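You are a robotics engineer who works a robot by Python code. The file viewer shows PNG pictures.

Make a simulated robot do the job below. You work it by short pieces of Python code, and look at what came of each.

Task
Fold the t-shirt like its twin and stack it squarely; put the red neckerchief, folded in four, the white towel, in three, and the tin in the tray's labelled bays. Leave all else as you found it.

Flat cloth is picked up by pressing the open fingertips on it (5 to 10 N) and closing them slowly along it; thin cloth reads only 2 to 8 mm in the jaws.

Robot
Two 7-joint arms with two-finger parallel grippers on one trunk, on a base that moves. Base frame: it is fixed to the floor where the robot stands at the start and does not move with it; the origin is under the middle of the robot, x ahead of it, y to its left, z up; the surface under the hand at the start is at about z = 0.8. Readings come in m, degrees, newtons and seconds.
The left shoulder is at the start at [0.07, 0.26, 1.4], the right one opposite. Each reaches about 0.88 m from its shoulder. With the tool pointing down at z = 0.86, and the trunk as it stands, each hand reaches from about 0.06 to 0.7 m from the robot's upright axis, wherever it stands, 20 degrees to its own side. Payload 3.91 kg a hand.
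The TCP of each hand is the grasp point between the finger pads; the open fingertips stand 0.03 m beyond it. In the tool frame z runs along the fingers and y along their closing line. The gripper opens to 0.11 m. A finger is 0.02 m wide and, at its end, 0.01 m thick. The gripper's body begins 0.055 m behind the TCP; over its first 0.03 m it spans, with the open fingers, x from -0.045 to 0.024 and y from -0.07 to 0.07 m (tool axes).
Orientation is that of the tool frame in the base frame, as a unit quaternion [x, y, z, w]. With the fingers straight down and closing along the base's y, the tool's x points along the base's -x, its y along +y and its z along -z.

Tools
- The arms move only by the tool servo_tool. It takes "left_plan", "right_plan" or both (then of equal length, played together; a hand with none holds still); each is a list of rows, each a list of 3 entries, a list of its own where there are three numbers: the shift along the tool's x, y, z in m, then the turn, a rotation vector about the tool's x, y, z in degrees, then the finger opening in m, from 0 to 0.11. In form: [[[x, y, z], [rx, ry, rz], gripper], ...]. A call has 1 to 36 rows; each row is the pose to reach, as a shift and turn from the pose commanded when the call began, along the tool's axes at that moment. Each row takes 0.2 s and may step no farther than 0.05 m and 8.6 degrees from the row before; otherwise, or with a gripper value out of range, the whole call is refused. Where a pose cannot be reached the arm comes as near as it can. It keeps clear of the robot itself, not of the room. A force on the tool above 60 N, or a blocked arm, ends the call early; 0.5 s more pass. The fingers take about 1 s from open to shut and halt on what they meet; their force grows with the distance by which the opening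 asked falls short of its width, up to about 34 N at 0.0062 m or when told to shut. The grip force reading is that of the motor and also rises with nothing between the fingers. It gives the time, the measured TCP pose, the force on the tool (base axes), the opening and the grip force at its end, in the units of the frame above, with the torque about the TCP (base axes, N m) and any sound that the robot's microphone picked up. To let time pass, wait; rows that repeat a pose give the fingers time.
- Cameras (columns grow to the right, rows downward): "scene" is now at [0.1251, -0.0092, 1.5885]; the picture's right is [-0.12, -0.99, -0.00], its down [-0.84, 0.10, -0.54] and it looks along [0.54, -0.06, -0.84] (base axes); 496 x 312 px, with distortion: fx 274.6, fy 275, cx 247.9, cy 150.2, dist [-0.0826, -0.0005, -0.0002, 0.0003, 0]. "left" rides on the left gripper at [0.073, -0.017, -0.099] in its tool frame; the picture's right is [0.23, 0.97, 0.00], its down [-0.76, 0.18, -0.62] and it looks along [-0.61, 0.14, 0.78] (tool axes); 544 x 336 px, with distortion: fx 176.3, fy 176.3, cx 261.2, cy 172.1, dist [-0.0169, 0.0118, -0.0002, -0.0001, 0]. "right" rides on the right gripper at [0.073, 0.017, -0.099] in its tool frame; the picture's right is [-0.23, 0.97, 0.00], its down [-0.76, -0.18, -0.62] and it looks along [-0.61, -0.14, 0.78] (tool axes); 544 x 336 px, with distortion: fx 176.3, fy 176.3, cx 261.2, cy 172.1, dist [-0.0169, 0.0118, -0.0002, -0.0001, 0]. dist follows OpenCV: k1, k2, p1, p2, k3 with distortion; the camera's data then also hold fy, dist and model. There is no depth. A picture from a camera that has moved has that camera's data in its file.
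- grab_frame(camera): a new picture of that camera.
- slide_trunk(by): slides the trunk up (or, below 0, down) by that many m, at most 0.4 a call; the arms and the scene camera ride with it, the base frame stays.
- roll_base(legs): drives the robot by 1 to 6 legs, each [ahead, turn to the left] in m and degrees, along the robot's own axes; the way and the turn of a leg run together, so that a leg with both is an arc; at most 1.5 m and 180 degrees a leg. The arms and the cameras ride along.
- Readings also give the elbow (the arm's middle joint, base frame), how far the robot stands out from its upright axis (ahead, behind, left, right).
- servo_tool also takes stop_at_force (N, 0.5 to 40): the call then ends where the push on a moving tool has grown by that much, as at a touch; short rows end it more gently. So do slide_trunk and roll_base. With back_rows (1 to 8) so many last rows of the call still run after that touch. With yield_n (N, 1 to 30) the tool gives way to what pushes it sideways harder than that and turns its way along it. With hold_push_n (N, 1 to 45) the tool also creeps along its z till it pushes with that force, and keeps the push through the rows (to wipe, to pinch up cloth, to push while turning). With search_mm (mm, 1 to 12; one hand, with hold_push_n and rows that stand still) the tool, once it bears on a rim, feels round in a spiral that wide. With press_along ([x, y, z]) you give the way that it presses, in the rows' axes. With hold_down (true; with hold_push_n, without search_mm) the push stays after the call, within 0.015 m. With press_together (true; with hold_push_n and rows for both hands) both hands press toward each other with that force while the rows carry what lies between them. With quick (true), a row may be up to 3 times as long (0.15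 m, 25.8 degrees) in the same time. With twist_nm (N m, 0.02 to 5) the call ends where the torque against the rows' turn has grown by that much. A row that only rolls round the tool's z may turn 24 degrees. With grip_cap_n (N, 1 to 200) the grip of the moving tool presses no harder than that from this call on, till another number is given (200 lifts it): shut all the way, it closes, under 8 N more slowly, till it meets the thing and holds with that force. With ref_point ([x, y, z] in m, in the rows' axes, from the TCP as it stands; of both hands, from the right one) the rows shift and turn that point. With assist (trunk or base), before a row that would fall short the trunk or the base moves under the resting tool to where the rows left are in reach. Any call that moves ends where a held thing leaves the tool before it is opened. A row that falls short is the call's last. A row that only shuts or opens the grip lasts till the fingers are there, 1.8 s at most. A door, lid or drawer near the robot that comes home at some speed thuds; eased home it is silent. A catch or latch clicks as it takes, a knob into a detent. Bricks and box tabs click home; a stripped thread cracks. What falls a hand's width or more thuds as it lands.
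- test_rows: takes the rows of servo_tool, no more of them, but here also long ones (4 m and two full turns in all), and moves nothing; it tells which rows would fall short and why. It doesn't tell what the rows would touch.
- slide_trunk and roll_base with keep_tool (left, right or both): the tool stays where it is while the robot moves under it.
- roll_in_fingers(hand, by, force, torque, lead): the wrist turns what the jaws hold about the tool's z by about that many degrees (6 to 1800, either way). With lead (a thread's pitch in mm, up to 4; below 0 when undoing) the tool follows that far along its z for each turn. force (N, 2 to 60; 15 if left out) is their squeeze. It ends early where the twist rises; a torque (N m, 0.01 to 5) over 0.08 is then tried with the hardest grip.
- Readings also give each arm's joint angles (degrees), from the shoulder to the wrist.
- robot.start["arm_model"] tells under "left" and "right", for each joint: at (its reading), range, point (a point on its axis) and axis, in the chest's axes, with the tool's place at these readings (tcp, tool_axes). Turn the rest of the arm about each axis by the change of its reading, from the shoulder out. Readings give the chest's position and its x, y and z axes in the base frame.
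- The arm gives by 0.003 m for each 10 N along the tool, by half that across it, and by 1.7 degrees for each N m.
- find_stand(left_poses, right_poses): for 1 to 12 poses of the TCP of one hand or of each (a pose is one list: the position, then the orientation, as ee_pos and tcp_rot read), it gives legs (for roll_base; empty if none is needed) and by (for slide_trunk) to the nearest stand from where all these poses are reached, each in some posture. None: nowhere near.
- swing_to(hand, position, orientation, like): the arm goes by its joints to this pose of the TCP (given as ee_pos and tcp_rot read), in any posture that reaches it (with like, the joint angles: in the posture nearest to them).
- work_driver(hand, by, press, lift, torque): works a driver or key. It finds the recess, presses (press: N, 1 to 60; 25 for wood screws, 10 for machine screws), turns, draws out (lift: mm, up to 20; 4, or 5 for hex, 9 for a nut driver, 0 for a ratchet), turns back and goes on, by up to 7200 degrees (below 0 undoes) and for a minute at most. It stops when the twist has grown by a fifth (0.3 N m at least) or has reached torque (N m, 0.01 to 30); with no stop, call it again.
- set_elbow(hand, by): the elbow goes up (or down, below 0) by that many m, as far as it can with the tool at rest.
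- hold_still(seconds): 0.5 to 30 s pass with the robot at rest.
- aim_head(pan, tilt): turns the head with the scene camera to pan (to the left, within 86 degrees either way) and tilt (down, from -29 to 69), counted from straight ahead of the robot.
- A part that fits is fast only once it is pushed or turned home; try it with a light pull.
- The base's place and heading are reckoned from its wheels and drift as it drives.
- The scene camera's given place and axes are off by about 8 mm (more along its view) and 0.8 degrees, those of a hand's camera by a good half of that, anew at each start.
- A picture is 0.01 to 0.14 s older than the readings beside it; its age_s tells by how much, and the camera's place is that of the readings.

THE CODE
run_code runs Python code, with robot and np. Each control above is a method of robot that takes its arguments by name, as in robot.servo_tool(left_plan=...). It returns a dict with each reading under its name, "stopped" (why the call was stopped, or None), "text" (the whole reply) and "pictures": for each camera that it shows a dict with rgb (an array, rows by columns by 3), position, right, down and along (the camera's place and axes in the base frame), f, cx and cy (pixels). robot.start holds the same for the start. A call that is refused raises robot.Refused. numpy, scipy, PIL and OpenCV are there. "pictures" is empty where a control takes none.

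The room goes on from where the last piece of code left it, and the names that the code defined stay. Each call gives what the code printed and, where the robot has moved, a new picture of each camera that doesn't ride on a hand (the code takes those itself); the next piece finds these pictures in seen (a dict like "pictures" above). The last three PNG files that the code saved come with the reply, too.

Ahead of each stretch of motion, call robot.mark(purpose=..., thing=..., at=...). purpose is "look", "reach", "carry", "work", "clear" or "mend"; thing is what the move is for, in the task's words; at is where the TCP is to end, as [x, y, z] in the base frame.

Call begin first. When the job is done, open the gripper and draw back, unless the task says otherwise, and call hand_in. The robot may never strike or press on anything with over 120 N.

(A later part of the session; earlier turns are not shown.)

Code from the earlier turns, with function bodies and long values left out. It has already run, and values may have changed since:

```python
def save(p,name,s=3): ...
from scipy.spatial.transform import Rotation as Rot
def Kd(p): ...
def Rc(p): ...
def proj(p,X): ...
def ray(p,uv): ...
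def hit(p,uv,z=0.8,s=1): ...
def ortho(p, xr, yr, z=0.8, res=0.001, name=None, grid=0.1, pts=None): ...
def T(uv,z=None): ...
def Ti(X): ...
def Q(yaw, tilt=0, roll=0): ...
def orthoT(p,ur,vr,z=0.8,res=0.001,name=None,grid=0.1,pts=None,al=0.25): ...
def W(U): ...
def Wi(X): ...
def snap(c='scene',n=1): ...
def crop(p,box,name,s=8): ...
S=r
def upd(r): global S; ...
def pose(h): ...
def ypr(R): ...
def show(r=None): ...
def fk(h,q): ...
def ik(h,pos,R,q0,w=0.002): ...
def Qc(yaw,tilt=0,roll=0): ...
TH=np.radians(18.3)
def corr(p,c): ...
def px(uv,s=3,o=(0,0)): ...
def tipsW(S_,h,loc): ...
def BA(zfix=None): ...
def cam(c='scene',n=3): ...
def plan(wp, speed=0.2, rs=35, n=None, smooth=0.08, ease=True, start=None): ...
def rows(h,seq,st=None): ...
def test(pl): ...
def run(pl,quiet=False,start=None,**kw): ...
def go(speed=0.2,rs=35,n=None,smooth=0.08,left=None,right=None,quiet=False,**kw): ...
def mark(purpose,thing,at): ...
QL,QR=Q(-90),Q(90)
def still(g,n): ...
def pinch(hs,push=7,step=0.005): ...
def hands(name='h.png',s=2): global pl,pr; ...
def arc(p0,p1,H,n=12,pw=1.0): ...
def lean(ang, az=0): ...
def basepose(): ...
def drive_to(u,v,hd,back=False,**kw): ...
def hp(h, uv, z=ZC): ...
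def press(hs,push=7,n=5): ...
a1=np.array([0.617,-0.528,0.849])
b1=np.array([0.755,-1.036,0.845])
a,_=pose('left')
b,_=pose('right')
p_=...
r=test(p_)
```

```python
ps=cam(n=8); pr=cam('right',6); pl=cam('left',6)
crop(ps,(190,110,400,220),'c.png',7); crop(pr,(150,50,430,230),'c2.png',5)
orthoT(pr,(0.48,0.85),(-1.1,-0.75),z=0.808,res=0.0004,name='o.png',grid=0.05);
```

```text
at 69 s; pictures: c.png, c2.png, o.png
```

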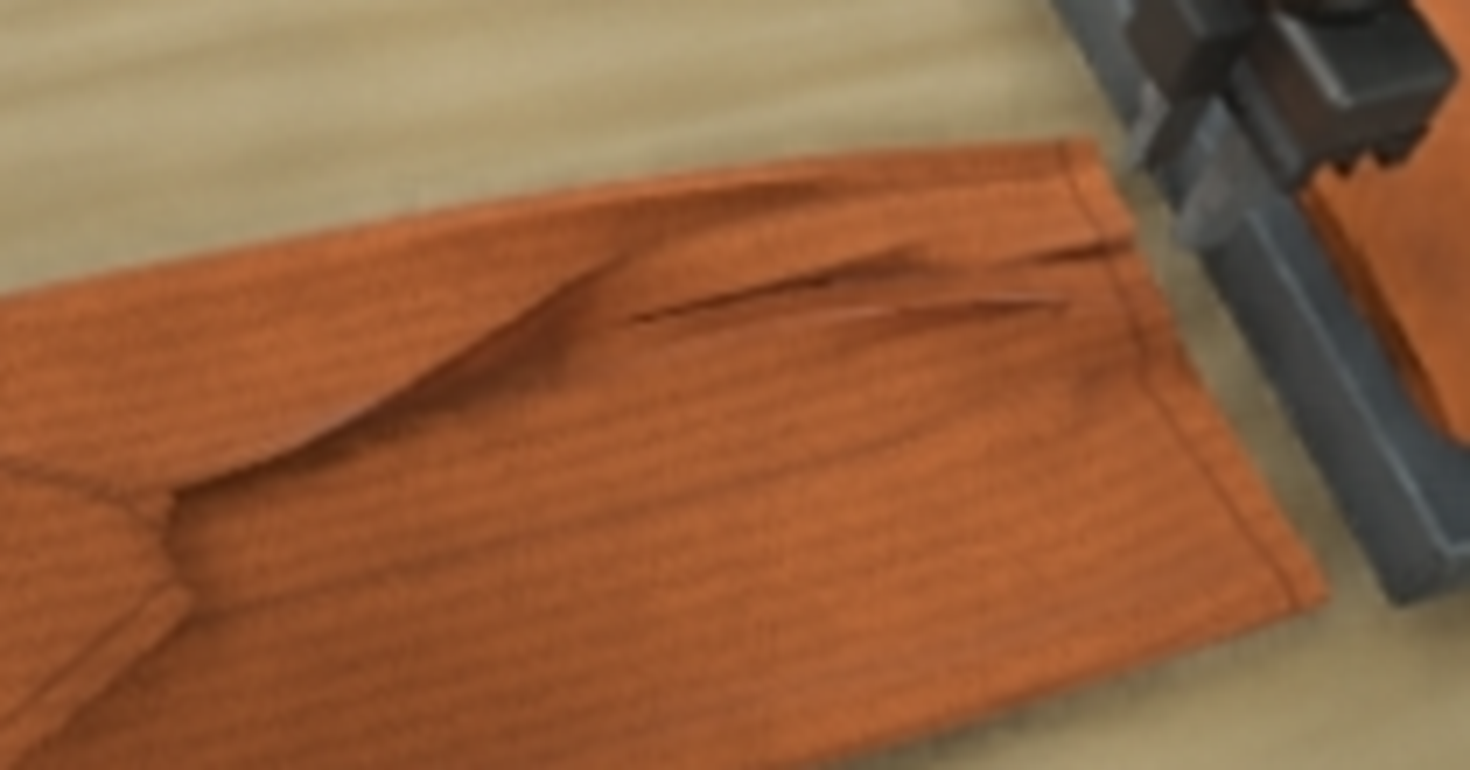

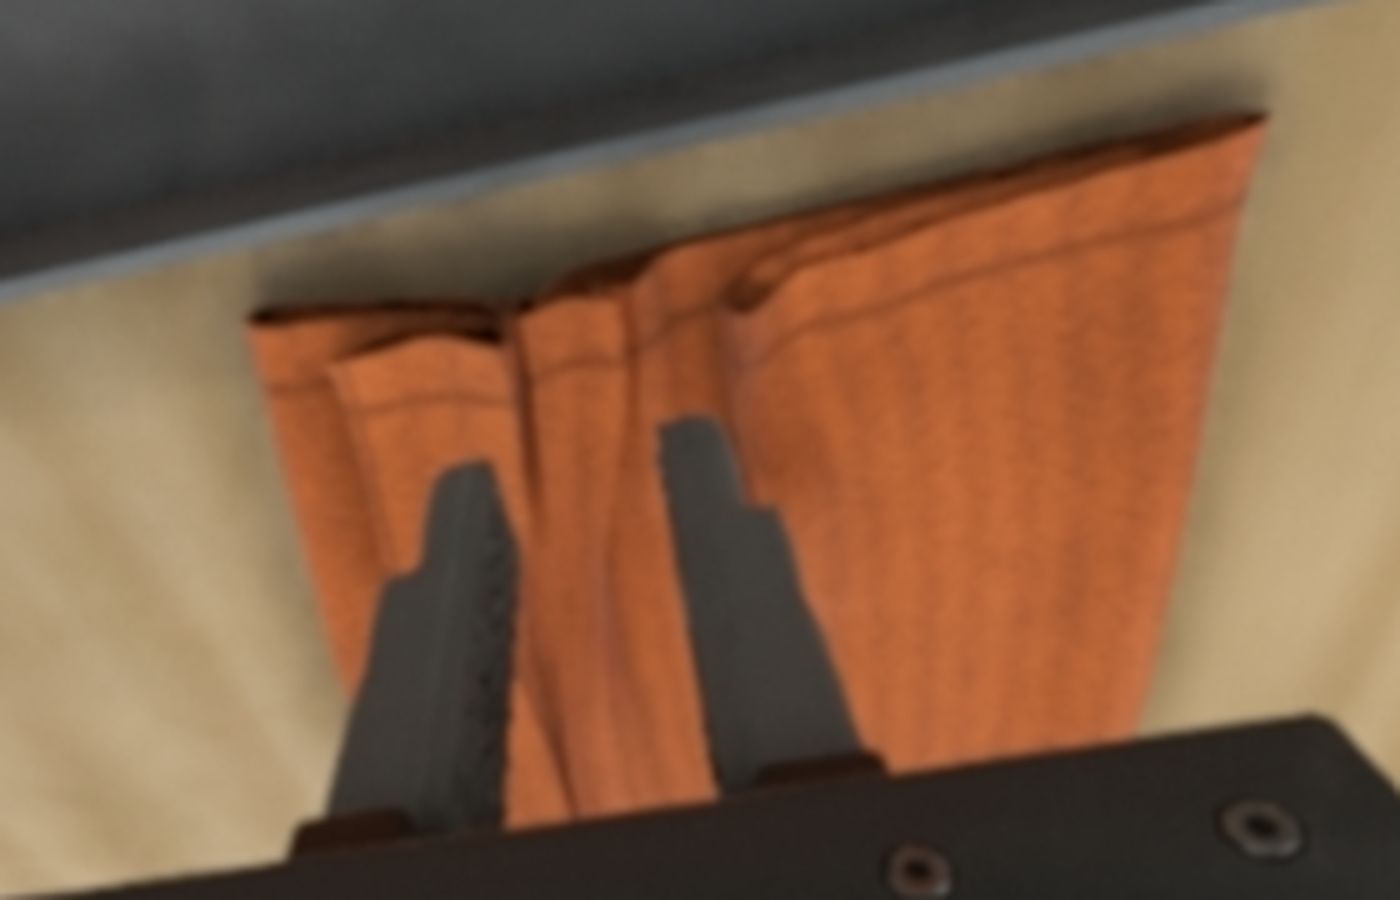

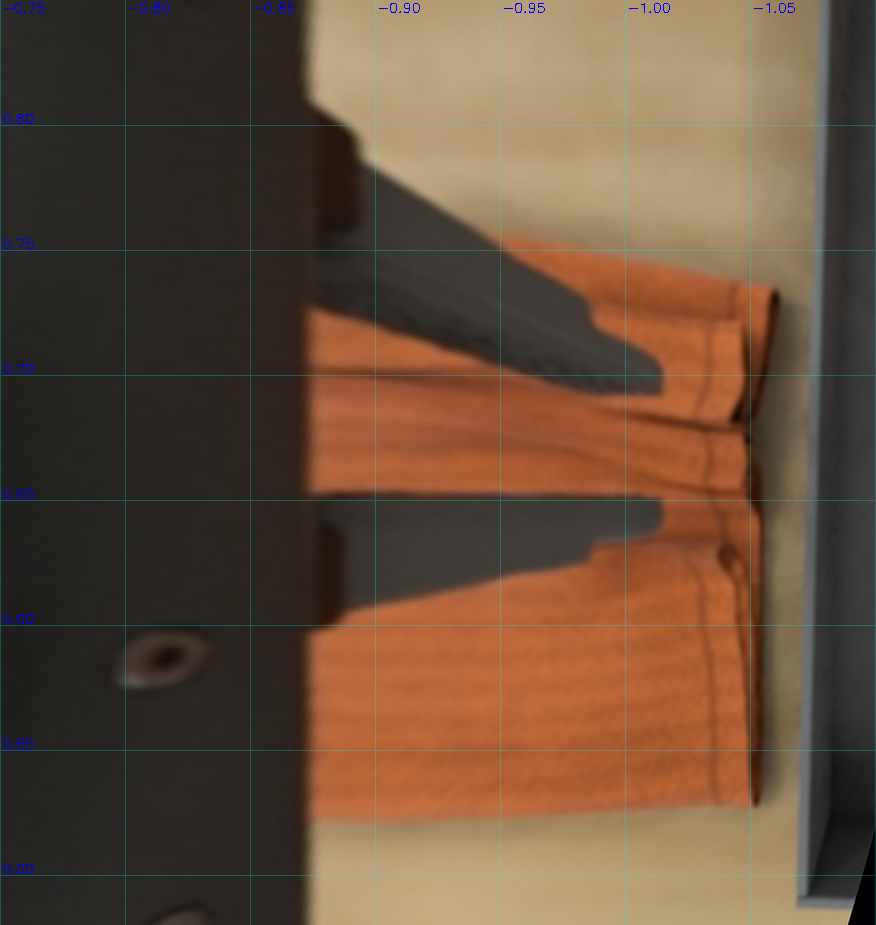

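```python
mark('mend','t-shirt',[0.762,-1.03,0.838])
go(right=[([0.708,-1.03,0.862],QR,0.004),([0.712,-1.03,0.8375],QR)],speed=0.08)
go(right=[([0.763,-1.03,0.8375],QR)],speed=0.06)
go(right=[([0.763,-1.03,0.85],QR),([0.763,-1.01,0.885],QR)],speed=0.1,quiet=True)
ps=cam(n=4); pr=cam('right',3)
crop(ps,(190,90,400,220),'c.png',6); crop(pr,(150,50,430,230),'c2.png',4)
orthoT(ps,(0.45,0.9),(-1.15,-0.3),z=0.806,res=0.0007,name='o.png',grid=0.05);
```

```text
t 71.4 stopped None base [ 0.2401 -0.6272  1.249 ] -16.0
  left [ 0.543  -0.5305  0.9069] ypr [-90.   -0.  -23.8] F [ 0.3 -0.2  0. ] w 0.0277 ff 0.2 elb [ 0.752 -0.332  1.225] q [88.1, 29.9, -113.7, 136.2, -62.0, 2.2, 118.2]
  right [ 0.7117 -1.0297  0.8378] ypr [90.  -0.4  0.1] F [0.5 0.3 1.5] w 0.0038 ff 0.1 elb [ 0.532 -1.132  1.212] q [86.2, 26.7, -115.7, 80.8, -62.8, 0.6, 39.2]
   ["right joints allow a turn about the tool's z of: [140.0, -220.0]"]
t 73.3 stopped None base [ 0.2396 -0.6273  1.2493] -16.0
  left [ 0.5428 -0.5305  0.9071] ypr [-90.   -0.  -23.8] F [ 0.2 -0.3 -0.1] w 0.0277 ff 0.1 elb [ 0.752 -0.332  1.225] q [88.0, 29.9, -113.8, 136.1, -62.0, 2.2, 118.1]
  right [ 0.7627 -1.0297  0.8372] ypr [90.   0.1  0.1] F [-1.1  0.3  2.1] w 0.004 ff 0.1 elb [ 0.56  -1.09   1.209] q [85.9, 19.0, -118.1, 64.5, -61.5, 8.8, 32.7]
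   ["right joints allow a turn about the tool's z of: [150.0, -220.0]"]
at 75 s; pictures: scene, c.png, c2.png, o.png
```

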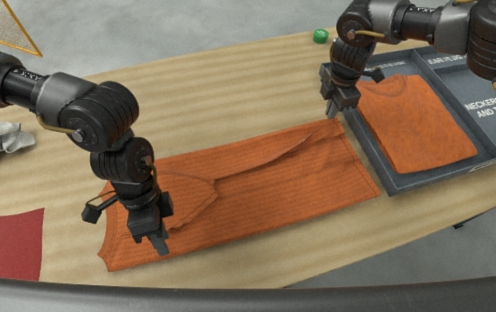

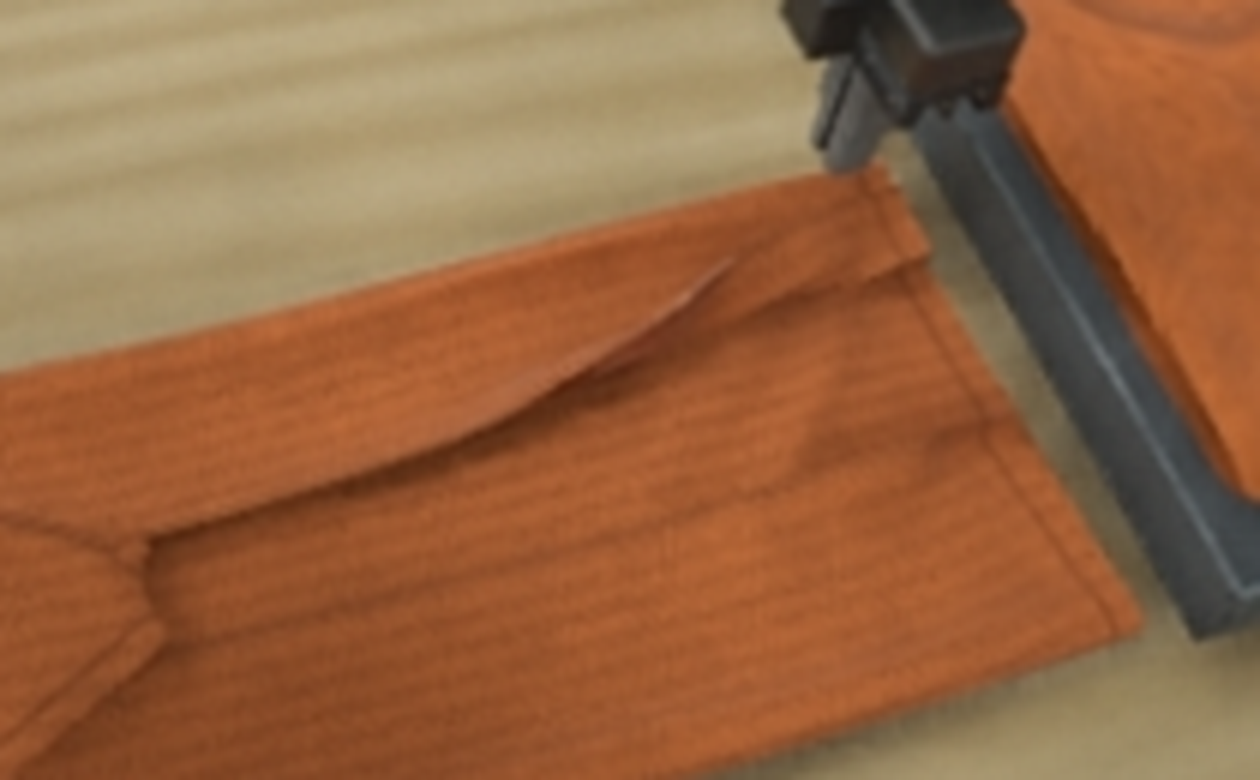

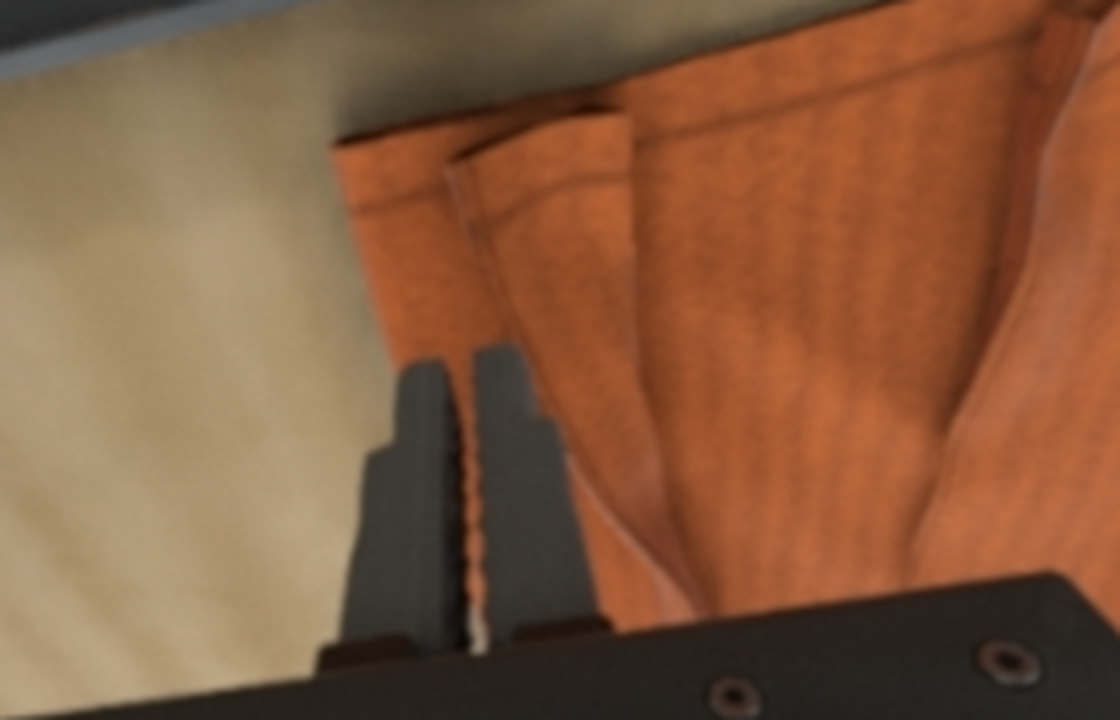

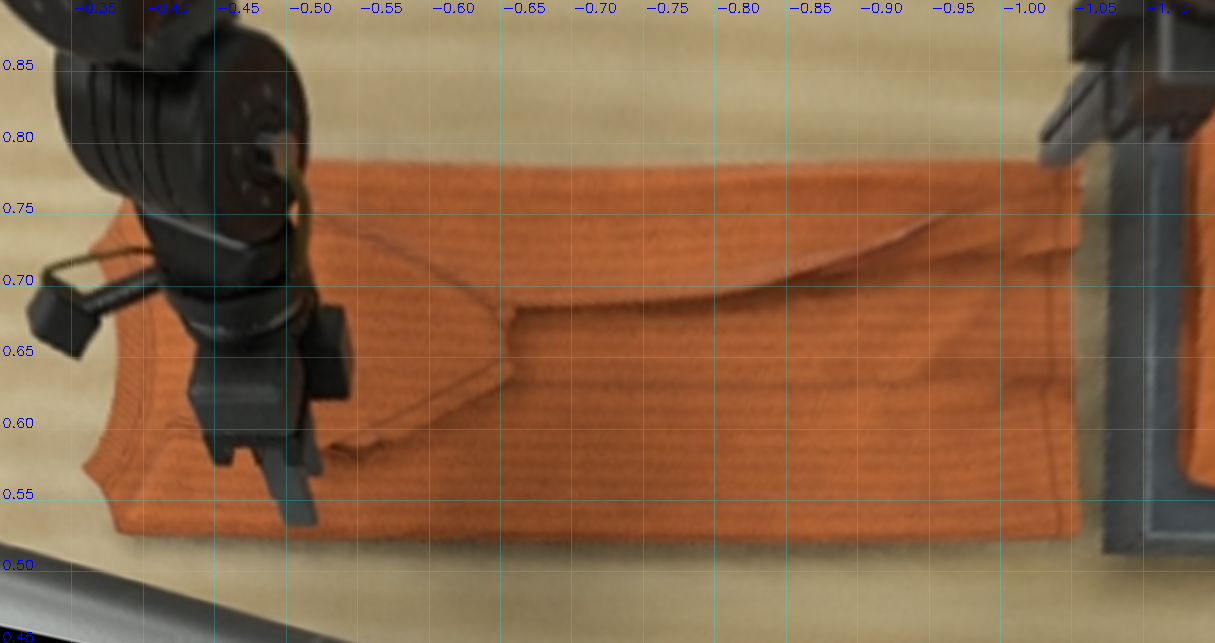

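```python
mark('mend','t-shirt',[0.695,-1.04,0.84])
go(right=[([0.752,-0.85,0.875],QR),([0.748,-0.835,0.84],QR)],speed=0.15,quiet=True)
go(right=[([0.728,-0.91,0.84],QR),([0.708,-0.98,0.8405],QR),([0.692,-1.035,0.842],QR),([0.68,-1.04,0.89],QR)],speed=0.07)
ps=cam(n=4); pr=cam('right',3)
crop(pr,(150,50,430,230),'c2.png',4)
orthoT(ps,(0.45,0.9),(-1.15,-0.3),z=0.806,res=0.0007,name='o.png',grid=0.05);
```

```text
t 81.5 stopped None base [ 0.24   -0.6275  1.2483] -16.0
  left [ 0.5429 -0.5307  0.907 ] ypr [-90.   -0.  -23.8] F [ 0.3 -0.2  0.1] w 0.0277 ff 0.1 elb [ 0.752 -0.332  1.225] q [88.2, 29.9, -113.7, 136.2, -62.0, 2.3, 118.2]
  right [ 0.6808 -1.0412  0.8892] ypr [90.   0.2 -0. ] F [ 0.3  0.1 -0.3] w 0.004 ff 0.0 elb [ 0.505 -1.165  1.251] q [92.7, 33.2, -115.3, 93.5, -66.0, 0.9, 44.0]
   ["right joints allow a turn about the tool's z of: [130.0, -220.0]"]
at 82 s; pictures: scene, c2.png, o.png
```

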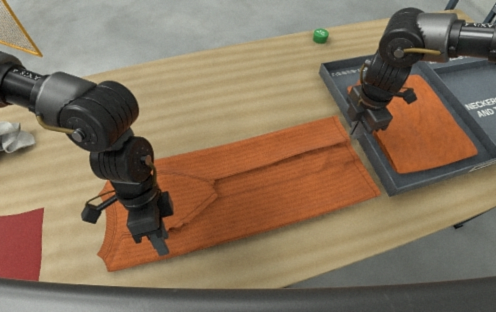

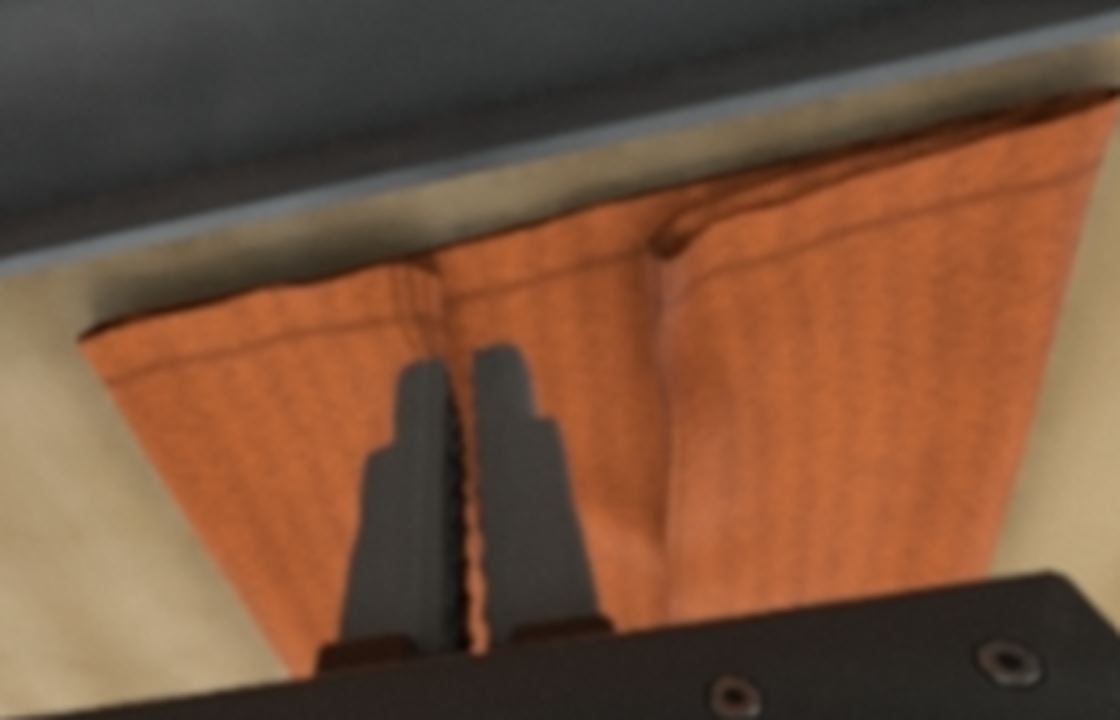

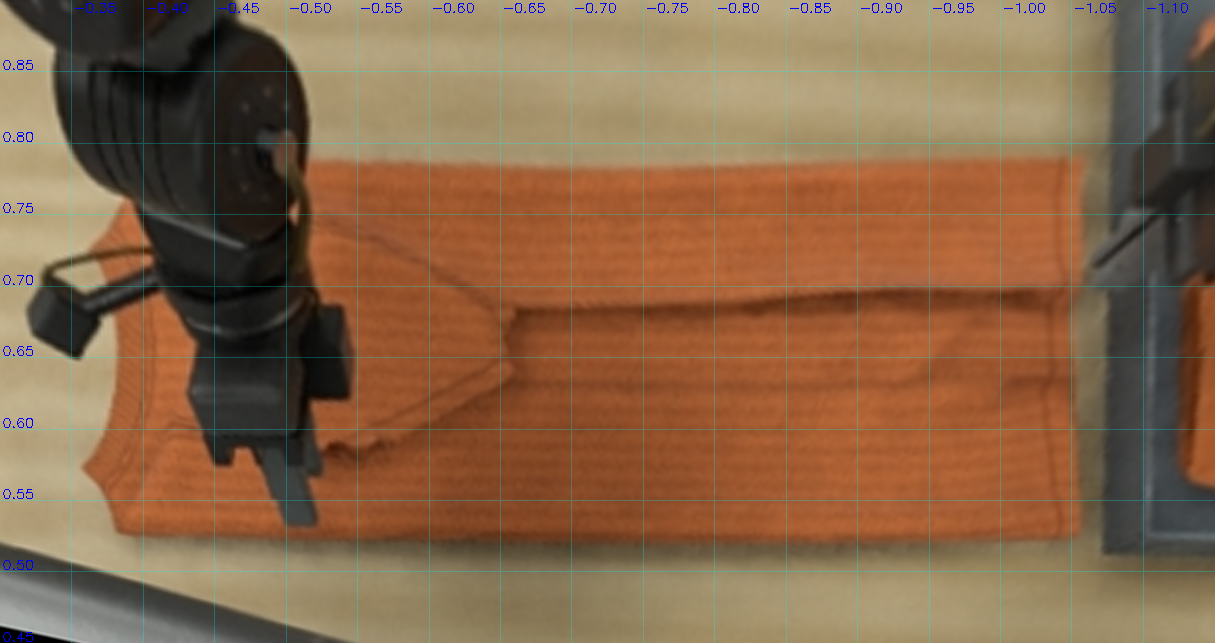

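```python
mark('reach','t-shirt',[0.767,-1.021,0.87])
upd(robot.roll_base(legs=[[0,-29]],keep_tool='right')); show()
QF,QN=Q(-180),Q(0)
a,_=pose('left'); b,_=pose('right')
p_=plan({'left':[([0.70,-0.80,0.93],Q(-125),0.045),([0.767,-1.021,0.89],QF)],'right':[([0.58,-1.03,0.91],Q(45),0.045),([0.544,-1.021,0.89],QN)]},speed=0.2,rs=40)
r=test(p_)
if 'every row' in r['text']:
    run(p_); hands()
    ps=cam(); orthoT(ps,(0.4,1.1),(-1.3,-0.3),z=0.806,res=0.001,name='o.png')
```

```text
t 86.4 stopped None base [ 0.2402 -0.6273  1.2488] -44.400000000000006
  left [ 0.5524 -0.6882  0.9067] ypr [-119.    0.  -24.] F [ 0.2 -0.5  0. ] w 0.0277 ff 0.0 elb [ 0.83  -0.614  1.224] q [87.8, 30.1, -113.4, 136.1, -62.3, 2.4, 117.7]
  right [ 0.683  -1.0399  0.8892] ypr [90.3  0.2  0.1] F [ 0.   0.1 -0.1] w 0.004 ff 0.1 elb [ 0.451 -1.019  1.225] q [88.8, -16.3, -122.5, 41.6, -66.5, 22.8, 18.0]
test 15 every row is in reach
t 89.8 stopped None base [ 0.2398 -0.6277  1.2484] -44.400000000000006
  left [ 0.7668 -1.0212  0.8904] ypr [179.9  -0.1   0.1] F [-0.   0.3  0. ] w 0.0458 ff 0.0 elb [ 0.696 -0.798  1.239] q [91.7, -5.8, -131.3, 46.0, -58.6, 28.6, 14.0]
  right [ 0.5436 -1.021   0.8897] ypr [ 0.   0.1 -0. ] F [ 0.1 -0.  -0.1] w 0.0449 ff 0.0 elb [ 0.362 -1.143  1.241] q [90.6, 7.5, -111.2, 93.9, -68.9, -0.9, 131.5]
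   ["left joints allow a turn about the tool's z of: [200.0, -210.0]", "right joints allow a turn about the tool's z of: [40.0, -320.0]"]
at 90 s; pictures: scene, h.png, o.png
```

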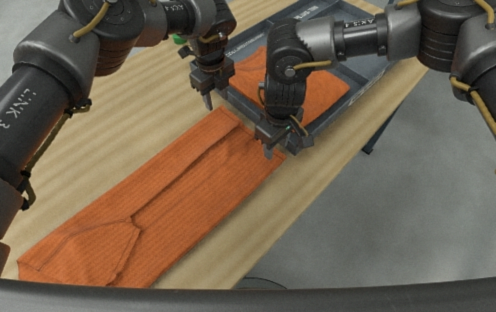

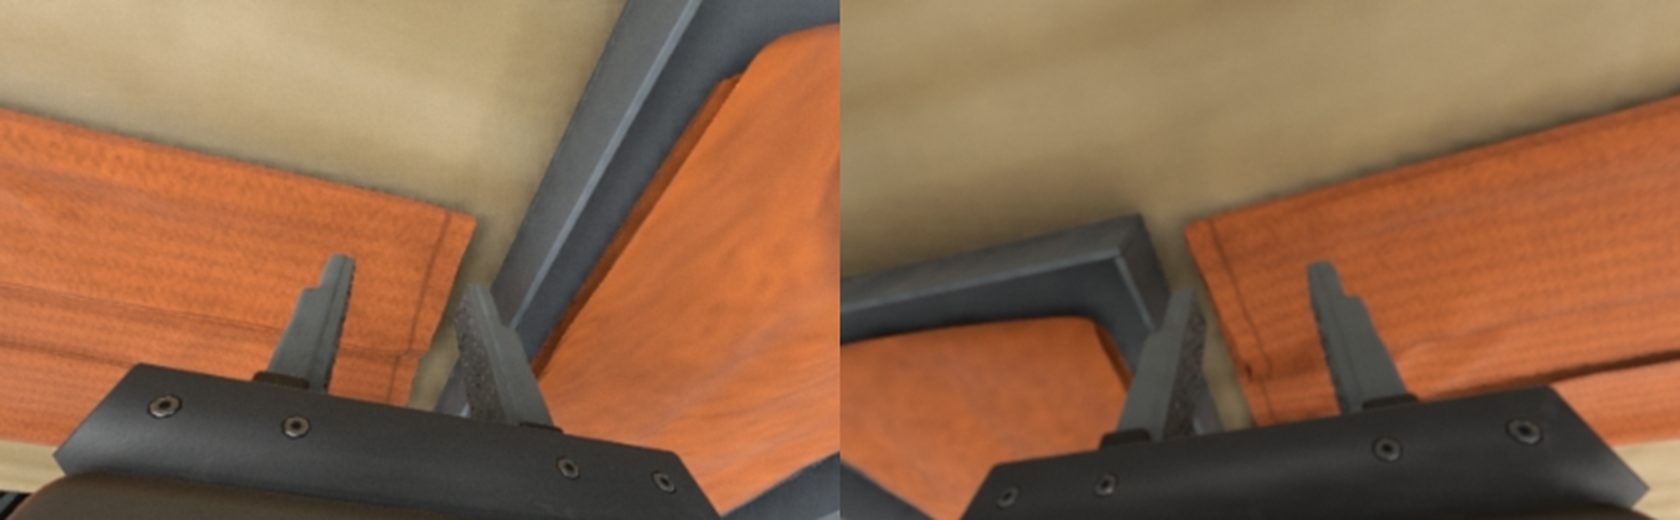

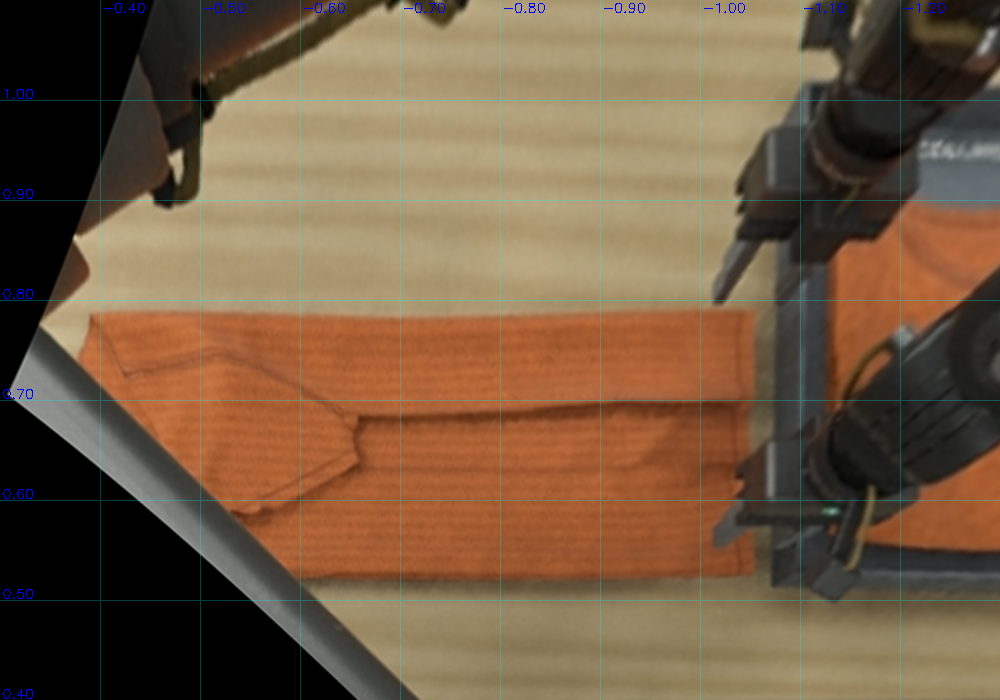

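```python
cf=hp('left',[(476,217)],0.806)[0]; cn=hp('right',[(1186,225)],0.806)[0]; print(cf,cn)
gl=np.array([cf[0]-0.02,cf[1]+0.035,0.842]); gr=np.array([cn[0]+0.02,cn[1]+0.035,0.842])
p_=plan({'left':[(gl,QF)],'right':[(gr,QN)]},speed=0.1)
r=test(p_)
if 'every row' in r['text'] and abs(cf[1]+1.055)<0.008 and abs(cn[1]+1.055)<0.008:
    run(p_,quiet=True); r=press(['left','right']); show()
    if 'out of reach' not in r['text']: pinch(['left','right'])
    hands()
    ps=cam(); orthoT(ps,(0.4,1.1),(-1.3,-0.3),z=0.806,res=0.001,name='o.png')
```

```text
[ 0.788  -1.0519  0.806 ] [ 0.5261 -1.0515  0.806 ]
test 5 every row is in reach
t 93.3 stopped None base [ 0.239  -0.6269  1.2489] -44.400000000000006
  left [ 0.7687 -1.0165  0.8355] ypr [-179.9   -0.     0. ] F [0.3 0.  4.5] w 0.0426 ff 0.7 elb [ 0.678 -0.805  1.185] q [83.2, -8.4, -131.1, 34.1, -59.1, 27.7, 7.6]
  right [ 0.5464 -1.0164  0.8352] ypr [ 0.1  0.1 -0.2] F [ 0.4 -0.3  6.7] w 0.0449 ff 0.4 elb [ 0.37  -1.132  1.202] q [84.8, 5.4, -114.2, 87.9, -65.2, -4.5, 127.8]
   ["left joints allow a turn about the tool's z of: [190.0, -180.0]", "right joints allow a turn about the tool's z of: [50.0, -310.0]"]
t 102.5 stopped None base [ 0.2388 -0.6263  1.2489] -44.400000000000006
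  left [ 0.7685 -1.0169  0.8354] ypr [-179.8    0.1   -0. ] F [-0.4  0.6  7. ] w 0.0071 ff 16.1 elb [ 0.676 -0.805  1.183] q [83.0, -8.8, -131.3, 33.2, -59.2, 28.2, 7.3]
  right [ 0.5462 -1.0156  0.835 ] ypr [ 0.  -0.1  0. ] F [1.2 0.4 6.8] w 0.0078 ff 14.8 elb [ 0.37  -1.132  1.201] q [84.6, 5.4, -114.0, 87.5, -65.4, -4.2, 127.7]
   ["left joints allow a turn about the tool's z of: [190.0, -180.0]", "right joints allow a turn about the tool's z of: [50.0, -310.0]"]
at 103 s; pictures: scene, h.png, o.png
```

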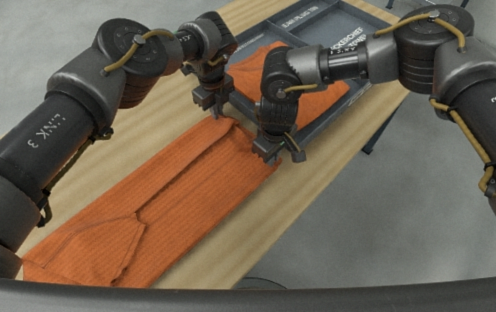

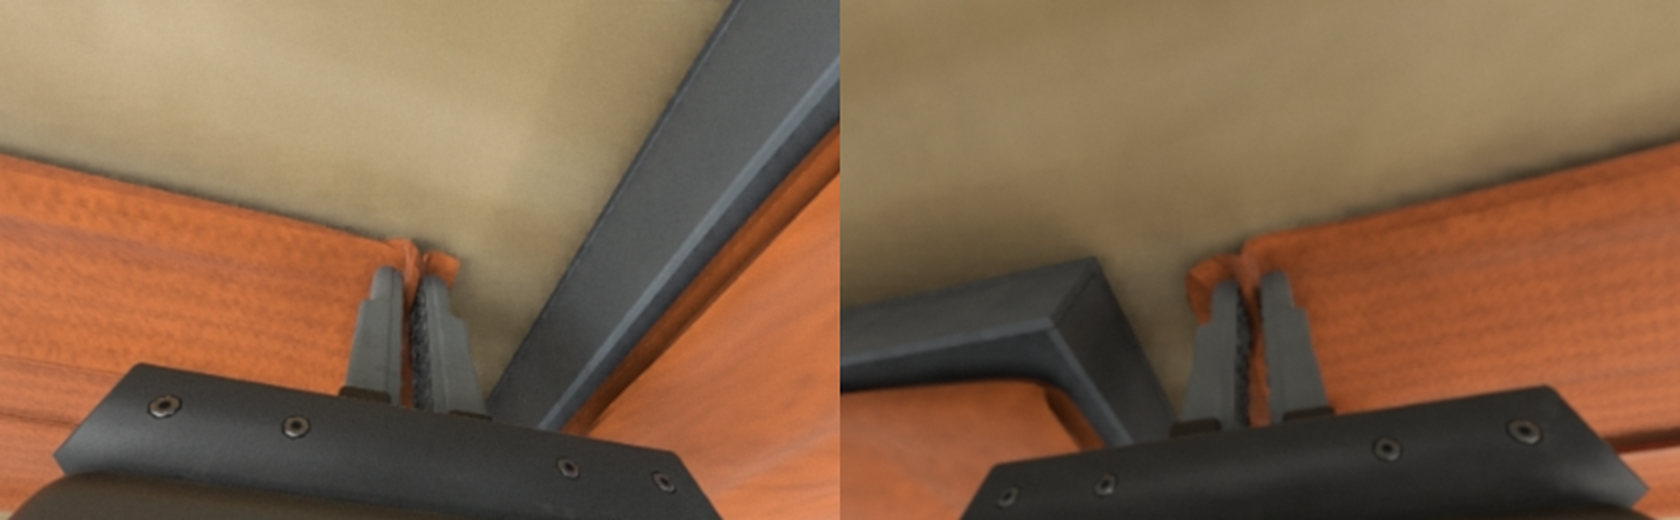

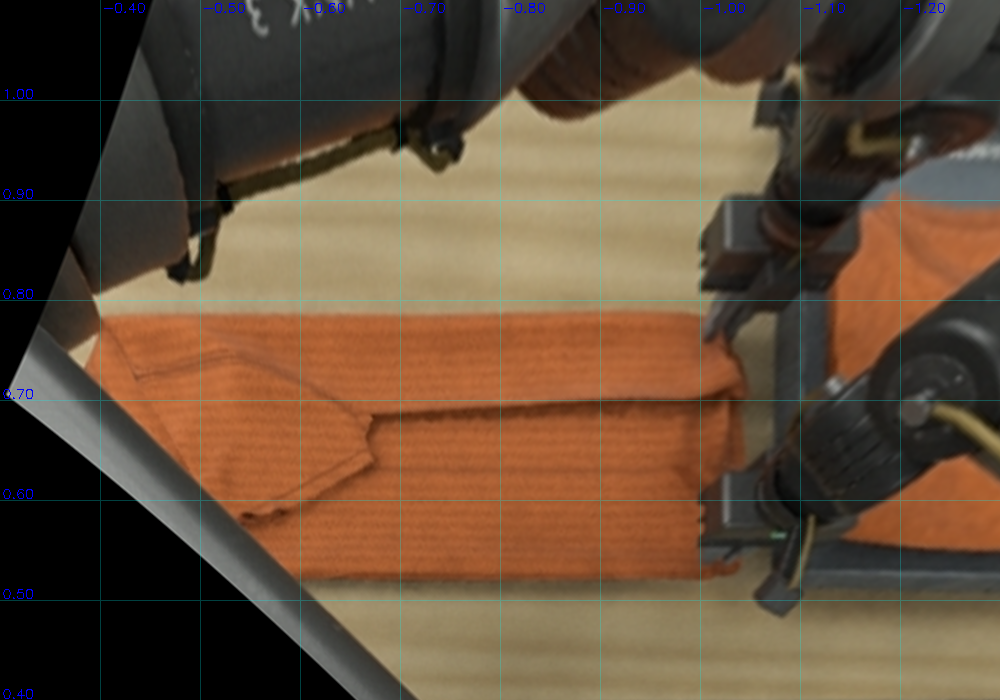

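```python
a,_=pose('left'); b,_=pose('right')
a1=np.array([0.768,-0.456,0.852]); b1=np.array([0.546,-0.456,0.852])
AL=arc(a,a1,0.21,20); AR=arc(b,b1,0.21,20); k=11
print(AL[k-1])
mark('work','t-shirt',a1)
p_=plan({'left':[(q,QF) for q in AL[:k]],'right':[(q,QN) for q in AR[:k]]},speed=0.15)
r=test(p_)
if 'every row' in r['text']:
    run(p_); hands()
```

```text
[ 0.7682 -0.6965  1.0523]
test 17 right hand would fall short: row 15, 16, 17 (row 15: joint 2, 5, 7 at its end (1 is at the shoulder); short by 0.012 m and 0.0 degrees; the last pose is in reach with the trunk moved by -0.3 m; with assist the robot looks for a place from which the rows are in reach)
at 103 s; pictures: scene
```

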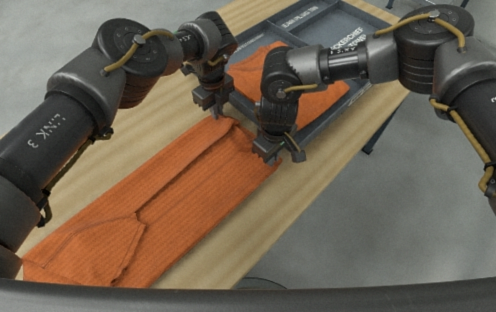

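```python
def chain(h,seq,q0=None,verbose=True):
    # seq: (pos table, R base, (u,v,heading,trunkz))
    q=np.array(q0 if q0 is not None else S[h+'_joint angles'],float); out=[]
    for pos,R,(u,v,hd,tz) in seq:
        Rb=Rot.from_euler('z',hd,degrees=True); pc=Rb.inv().apply(np.array(pos)-[u,v,tz])
        Rc_=(Rot.from_euler('z',-hd-np.degrees(TH),degrees=True)*R).as_matrix()
        q,e,an,pts=ik(h,pc,Rc_,q); out.append((q,Rb.apply(pts)+[u,v,tz]))
        if verbose: print(h[0],np.round(pos,3),hd,q.round(0),'err %.3f %.1f'%(e,an),'elb',out[-1][1][3].round(2))
    return out
k=9; B0=(0.24,-0.627,-44.4,1.249); B1=(0.24,-0.627,-5,1.249)
yr=np.interp(np.arange(20),[0,8,19],[2,35,38])
seqR=[(AR[i],Q(yr[i]),B0) for i in range(0,k,2)]+[(AR[k-1],Q(35),(0.24,-0.627,hd,1.249)) for hd in (-35,-25,-15,-5)]+[(AR[i],Q(yr[i]),B1) for i in range(k+1,20,3)]+[(b1+[0,0.08,0],Q(38),B1)]
seqL=[(AL[i],QF,B0) for i in range(0,k,2)]+[(AL[k-1],QF,(0.24,-0.627,hd,1.249)) for hd in (-35,-25,-15,-5)]+[(AL[i],QF,B1) for i in range(k+1,20,3)]+[(a1+[0,0.08,0],QF,B1)]
oR=chain('right',seqR); oL=chain('left',seqL)
```

```text
r [ 0.546 -1.006  0.868] -44.4 [  88.    6. -112.   93.  -68.   -3.  130.] err 0.000 0.0 elb [ 0.37 -1.13  1.22]
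r [ 0.546 -0.972  0.932] -44.4 [  95.    4. -108.  100.  -72.    1.  131.] err 0.000 0.0 elb [ 0.38 -1.12  1.27]
r [ 0.546 -0.919  0.986] -44.4 [ 100.   -1. -103.  106.  -75.    7.  134.] err 0.000 0.0 elb [ 0.4  -1.1   1.31]
r [ 0.546 -0.852  1.027] -44.4 [105.  -9. -97. 108. -76.  11. 136.] err 0.000 0.0 elb [ 0.42 -1.05  1.34]
r [ 0.546 -0.776  1.05 ] -44.4 [108. -18. -93. 106. -77.  14. 136.] err 0.000 0.0 elb [ 0.45 -0.99  1.36]
r [ 0.546 -0.776  1.05 ] -35 [107. -10. -93. 115. -77.  13. 146.] err 0.000 0.0 elb [ 0.49 -1.    1.36]
r [ 0.546 -0.776  1.05 ] -25 [107.  -1. -93. 125. -78.  12. 157.] err 0.000 0.0 elb [ 0.54 -1.01  1.36]
r [ 0.546 -0.776  1.05 ] -15 [107.   7. -93. 135. -77.  11. 169.] err 0.000 0.0 elb [ 0.59 -1.01  1.36]
r [ 0.546 -0.776  1.05 ] -5 [ 145.   -7. -146.  143.  -14.    4.  171.] err 0.001 0.3 elb [ 0.53 -0.85  1.54]
r [ 0.546 -0.696  1.052] -5 [ 148.  -16. -146.  135.   -3.   10.  171.] err 0.022 5.8 elb [ 0.51 -0.79  1.54]
r [ 0.546 -0.584  1.018] -5 [ 99. -14. -91. 111. -83.   9. 171.] err 0.019 3.7 elb [ 0.65 -0.8   1.3 ]
r [ 0.546 -0.5    0.946] -5 [ 87. -22. -95.  99. -83.  -4. 169.] err 0.019 3.5 elb [ 0.64 -0.75  1.23]
r [ 0.546 -0.456  0.852] -5 [ 68. -22. -96.  85. -83. -21. 153.] err 0.036 7.0 elb [ 0.61 -0.75  1.12]
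r [ 0.546 -0.376  0.852] -5 [ 58. -22. -88.  80. -83. -31. 142.] err 0.078 13.9 elb [ 0.59 -0.75  1.07]
l [ 0.768 -1.007  0.869] -44.4 [  88.   -4. -126.   46.  -61.   23.   10.] err 0.000 0.0 elb [ 0.7  -0.79  1.22]
l [ 0.768 -0.973  0.932] -44.4 [  97.    6. -120.   66.  -65.   18.   17.] err 0.000 0.0 elb [ 0.75 -0.75  1.28]
l [ 0.768 -0.92   0.987] -44.4 [ 104.   15. -117.   84.  -68.   16.   23.] err 0.000 0.0 elb [ 0.78 -0.69  1.33]
l [ 0.768 -0.853  1.027] -44.4 [ 110.   26. -115.  100.  -71.   15.   28.] err 0.000 0.0 elb [ 0.81 -0.63  1.36]
l [ 0.768 -0.776  1.05 ] -44.4 [ 115.   37. -115.  115.  -73.   14.   31.] err 0.000 0.0 elb [ 0.83 -0.55  1.37]
l [ 0.768 -0.776  1.05 ] -35 [ 113.   23. -113.  104.  -71.   17.   24.] err 0.000 0.0 elb [ 0.79 -0.55  1.38]
l [ 0.768 -0.776  1.05 ] -25 [ 111.    9. -113.   91.  -70.   21.   17.] err 0.000 0.0 elb [ 0.75 -0.54  1.38]
l [ 0.768 -0.776  1.05 ] -15 [ 111.   -6. -115.   77.  -68.   27.    8.] err 0.000 0.0 elb [ 0.7  -0.55  1.37]
l [ 0.768 -0.776  1.05 ] -5 [ 112.  -22. -120.   60.  -65.   36.   -0.] err 0.000 0.0 elb [ 0.64 -0.57  1.36]
l [ 0.768 -0.697  1.052] -5 [ 114.   -8. -117.   80.  -64.   28.    4.] err 0.000 0.0 elb [ 0.67 -0.48  1.39]
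l [ 0.768 -0.585  1.018] -5 [ 112.    8. -120.   97.  -61.   19.    3.] err 0.000 0.0 elb [ 0.69 -0.38  1.38]
l [ 0.768 -0.5    0.946] -5 [ 106.   18. -126.  103.  -57.    9.   -3.] err 0.000 0.0 elb [ 0.7  -0.31  1.33]
l [ 0.768 -0.456  0.852] -5 [  96.   22. -132.   98.  -50.    1.  -11.] err 0.000 0.0 elb [ 0.7  -0.29  1.27]
l [ 0.768 -0.376  0.852] -5 [  98.   32. -136.  100.  -48.    0.  -19.] err 0.000 0.0 elb [ 0.68 -0.22  1.27]
at 103 s; pictures: none, as the robot has not moved
```

```python
a,_=pose('left'); b,_=pose('right')
mark('work','t-shirt',[0.768,-1.03,1.17])
p_=plan({'left':[([0.768,-1.03,1.02],QF)],'right':[([0.546,-1.03,1.02],QN)]},speed=0.12)
r=test(p_)
if 'every row' in r['text']:
    run(p_,quiet=True); upd(robot.slide_trunk(by=0.15)); show(); hands()
    ps=cam(); orthoT(ps,(0.4,1.1),(-1.3,-0.3),z=0.806,res=0.001,name='o.png')
```

```text
test 10 every row is in reach
t 107.8 stopped None base [ 0.2408 -0.6281  1.3986] -44.400000000000006
  left [ 0.768  -1.0299  1.1653] ypr [179.8   0.    0.1] F [-0.1  0.1 -0.4] w 0.0067 ff 14.8 elb [ 0.69  -0.795  1.46 ] q [102.1, -5.6, -122.6, 45.1, -73.5, 32.0, 6.4]
  right [ 0.5469 -1.0312  1.1655] ypr [ 0.  -0.2  0.1] F [ 0.3  0.1 -0.6] w 0.0078 ff 14.7 elb [ 0.345 -1.138  1.502] q [107.5, 8.8, -110.6, 99.7, -69.7, 14.2, 135.6]
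at 109 s; pictures: scene, h.png, o.png
```

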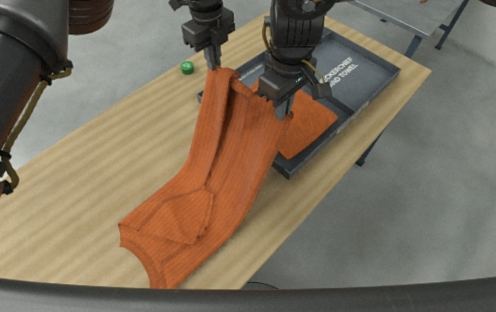

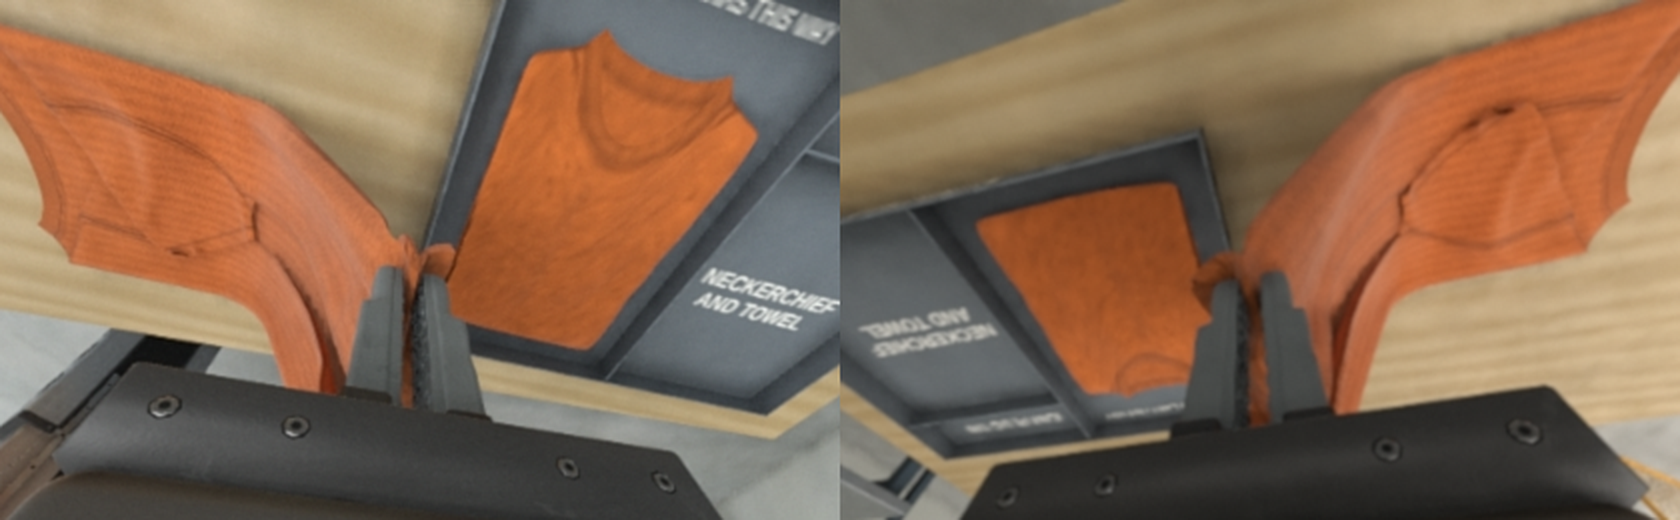

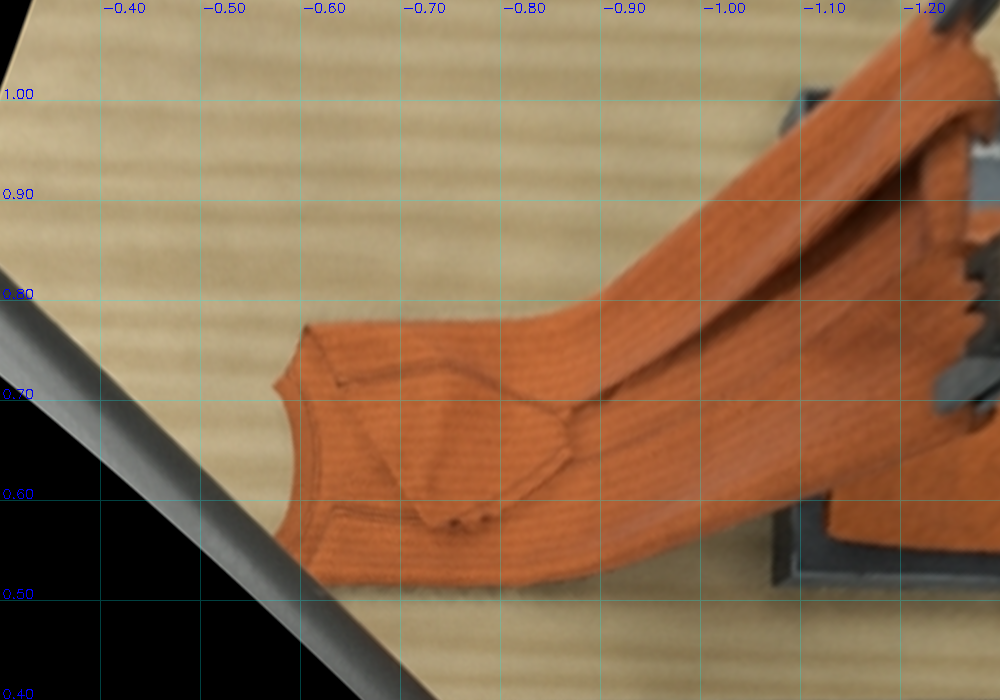

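```python
orthoT(pl,(0.48,1.05),(-1.55,-1.0),z=0.822,res=0.0006,name='o.png',grid=0.05)
TW={'pl':pl,'pr':pr,'ps':ps}
print('shoulder far',Wi(hit(ps,proj(ps,W([0.776,-0.604,0.806])),z=0.806)),hp('right',[(1586,251)],0.806),hp('left',[(71,263),(42,225)],0.806))
path=[(-0.93,1.13),(-0.86,1.095),(-0.79,1.05),(-0.73,0.99),(-0.68,0.915),(-0.658,0.852),(-0.58,0.852)]
B0=(0.241,-0.628,-44.4,1.399); B1=(0.241,-0.628,-10,1.399)
for h,u,yw in (('right',0.539,[12,24,35,35,35,35,35,35]),('left',0.76,[-180]*8)):
    pts=path[:3]+path[2:]; Bs=[B0]*3+[B1]*5
    chain(h,[([u,v,z],Q(y),B) for (v,z),y,B in zip(pts,yw,Bs)])
```

```text
shoulder far [[ 0.776 -0.604  0.806]] [[ 0.773  -0.6058  0.806 ]] [[ 0.5195 -0.6009  0.806 ]
 [ 0.5704 -0.5829  0.806 ]]
r [ 0.539 -0.93   1.13 ] -44.4 [ 104.   -0. -109.  108.  -68.    7.  141.] err 0.000 0.0 elb [ 0.4  -1.1   1.48]
r [ 0.539 -0.86   1.095] -44.4 [ 100.  -10. -110.  108.  -66.    3.  138.] err 0.000 0.0 elb [ 0.43 -1.05  1.45]
r [ 0.539 -0.79   1.05 ] -44.4 [  95.  -21. -113.  103.  -65.   -1.  133.] err 0.000 0.0 elb [ 0.47 -0.99  1.42]
r [ 0.539 -0.79   1.05 ] -10 [  97.    6. -121.  134.  -62.  -16.  167.] err 0.000 0.0 elb [ 0.64 -0.97  1.43]
r [ 0.539 -0.73   0.99 ] -10 [  88.   -4. -124.  122.  -62.  -19.  167.] err 0.000 0.0 elb [ 0.64 -0.91  1.37]
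r [ 0.539 -0.68   0.915] -10 [  78.  -12. -128.  105.  -58.  -21.  160.] err 0.000 0.0 elb [ 0.63 -0.86  1.3 ]
r [ 0.539 -0.658  0.852] -10 [  70.  -15. -133.   92.  -53.  -21.  153.] err 0.000 0.0 elb [ 0.61 -0.84  1.26]
r [ 0.539 -0.58   0.852] -10 [  62.  -22. -124.   78.  -63.  -20.  148.] err 0.000 0.0 elb [ 0.58 -0.78  1.23]
l [ 0.76 -0.93  1.13] -44.4 [ 103.   14. -116.   83.  -69.   15.   23.] err 0.000 0.0 elb [ 0.78 -0.7   1.47]
l [ 0.76  -0.86   1.095] -44.4 [ 100.   24. -117.   98.  -67.    6.   28.] err 0.000 0.0 elb [ 0.81 -0.65  1.45]
l [ 0.76 -0.79  1.05] -44.4 [  97.   32. -120.  108.  -63.   -2.   28.] err 0.000 0.0 elb [ 0.84 -0.6   1.42]
l [ 0.76 -0.79  1.05] -10 [  95.  -18. -125.   62.  -58.   21.    5.] err 0.000 0.0 elb [ 0.68 -0.58  1.41]
l [ 0.76 -0.73  0.99] -10 [  91.  -10. -128.   71.  -54.   12.    5.] err 0.000 0.0 elb [ 0.7  -0.54  1.38]
l [ 0.76  -0.68   0.915] -10 [  83.   -6. -133.   71.  -48.    6.    1.] err 0.000 0.0 elb [ 0.71 -0.51  1.33]
l [ 0.76  -0.658  0.852] -10 [  76.   -5. -137.   63.  -43.    5.   -3.] err 0.000 0.0 elb [ 0.7  -0.5   1.28]
l [ 0.76  -0.58   0.852] -10 [  78.    5. -138.   75.  -40.   -0.   -5.] err 0.000 0.0 elb [ 0.72 -0.44  1.3 ]
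at 109 s; pictures: o.png
```

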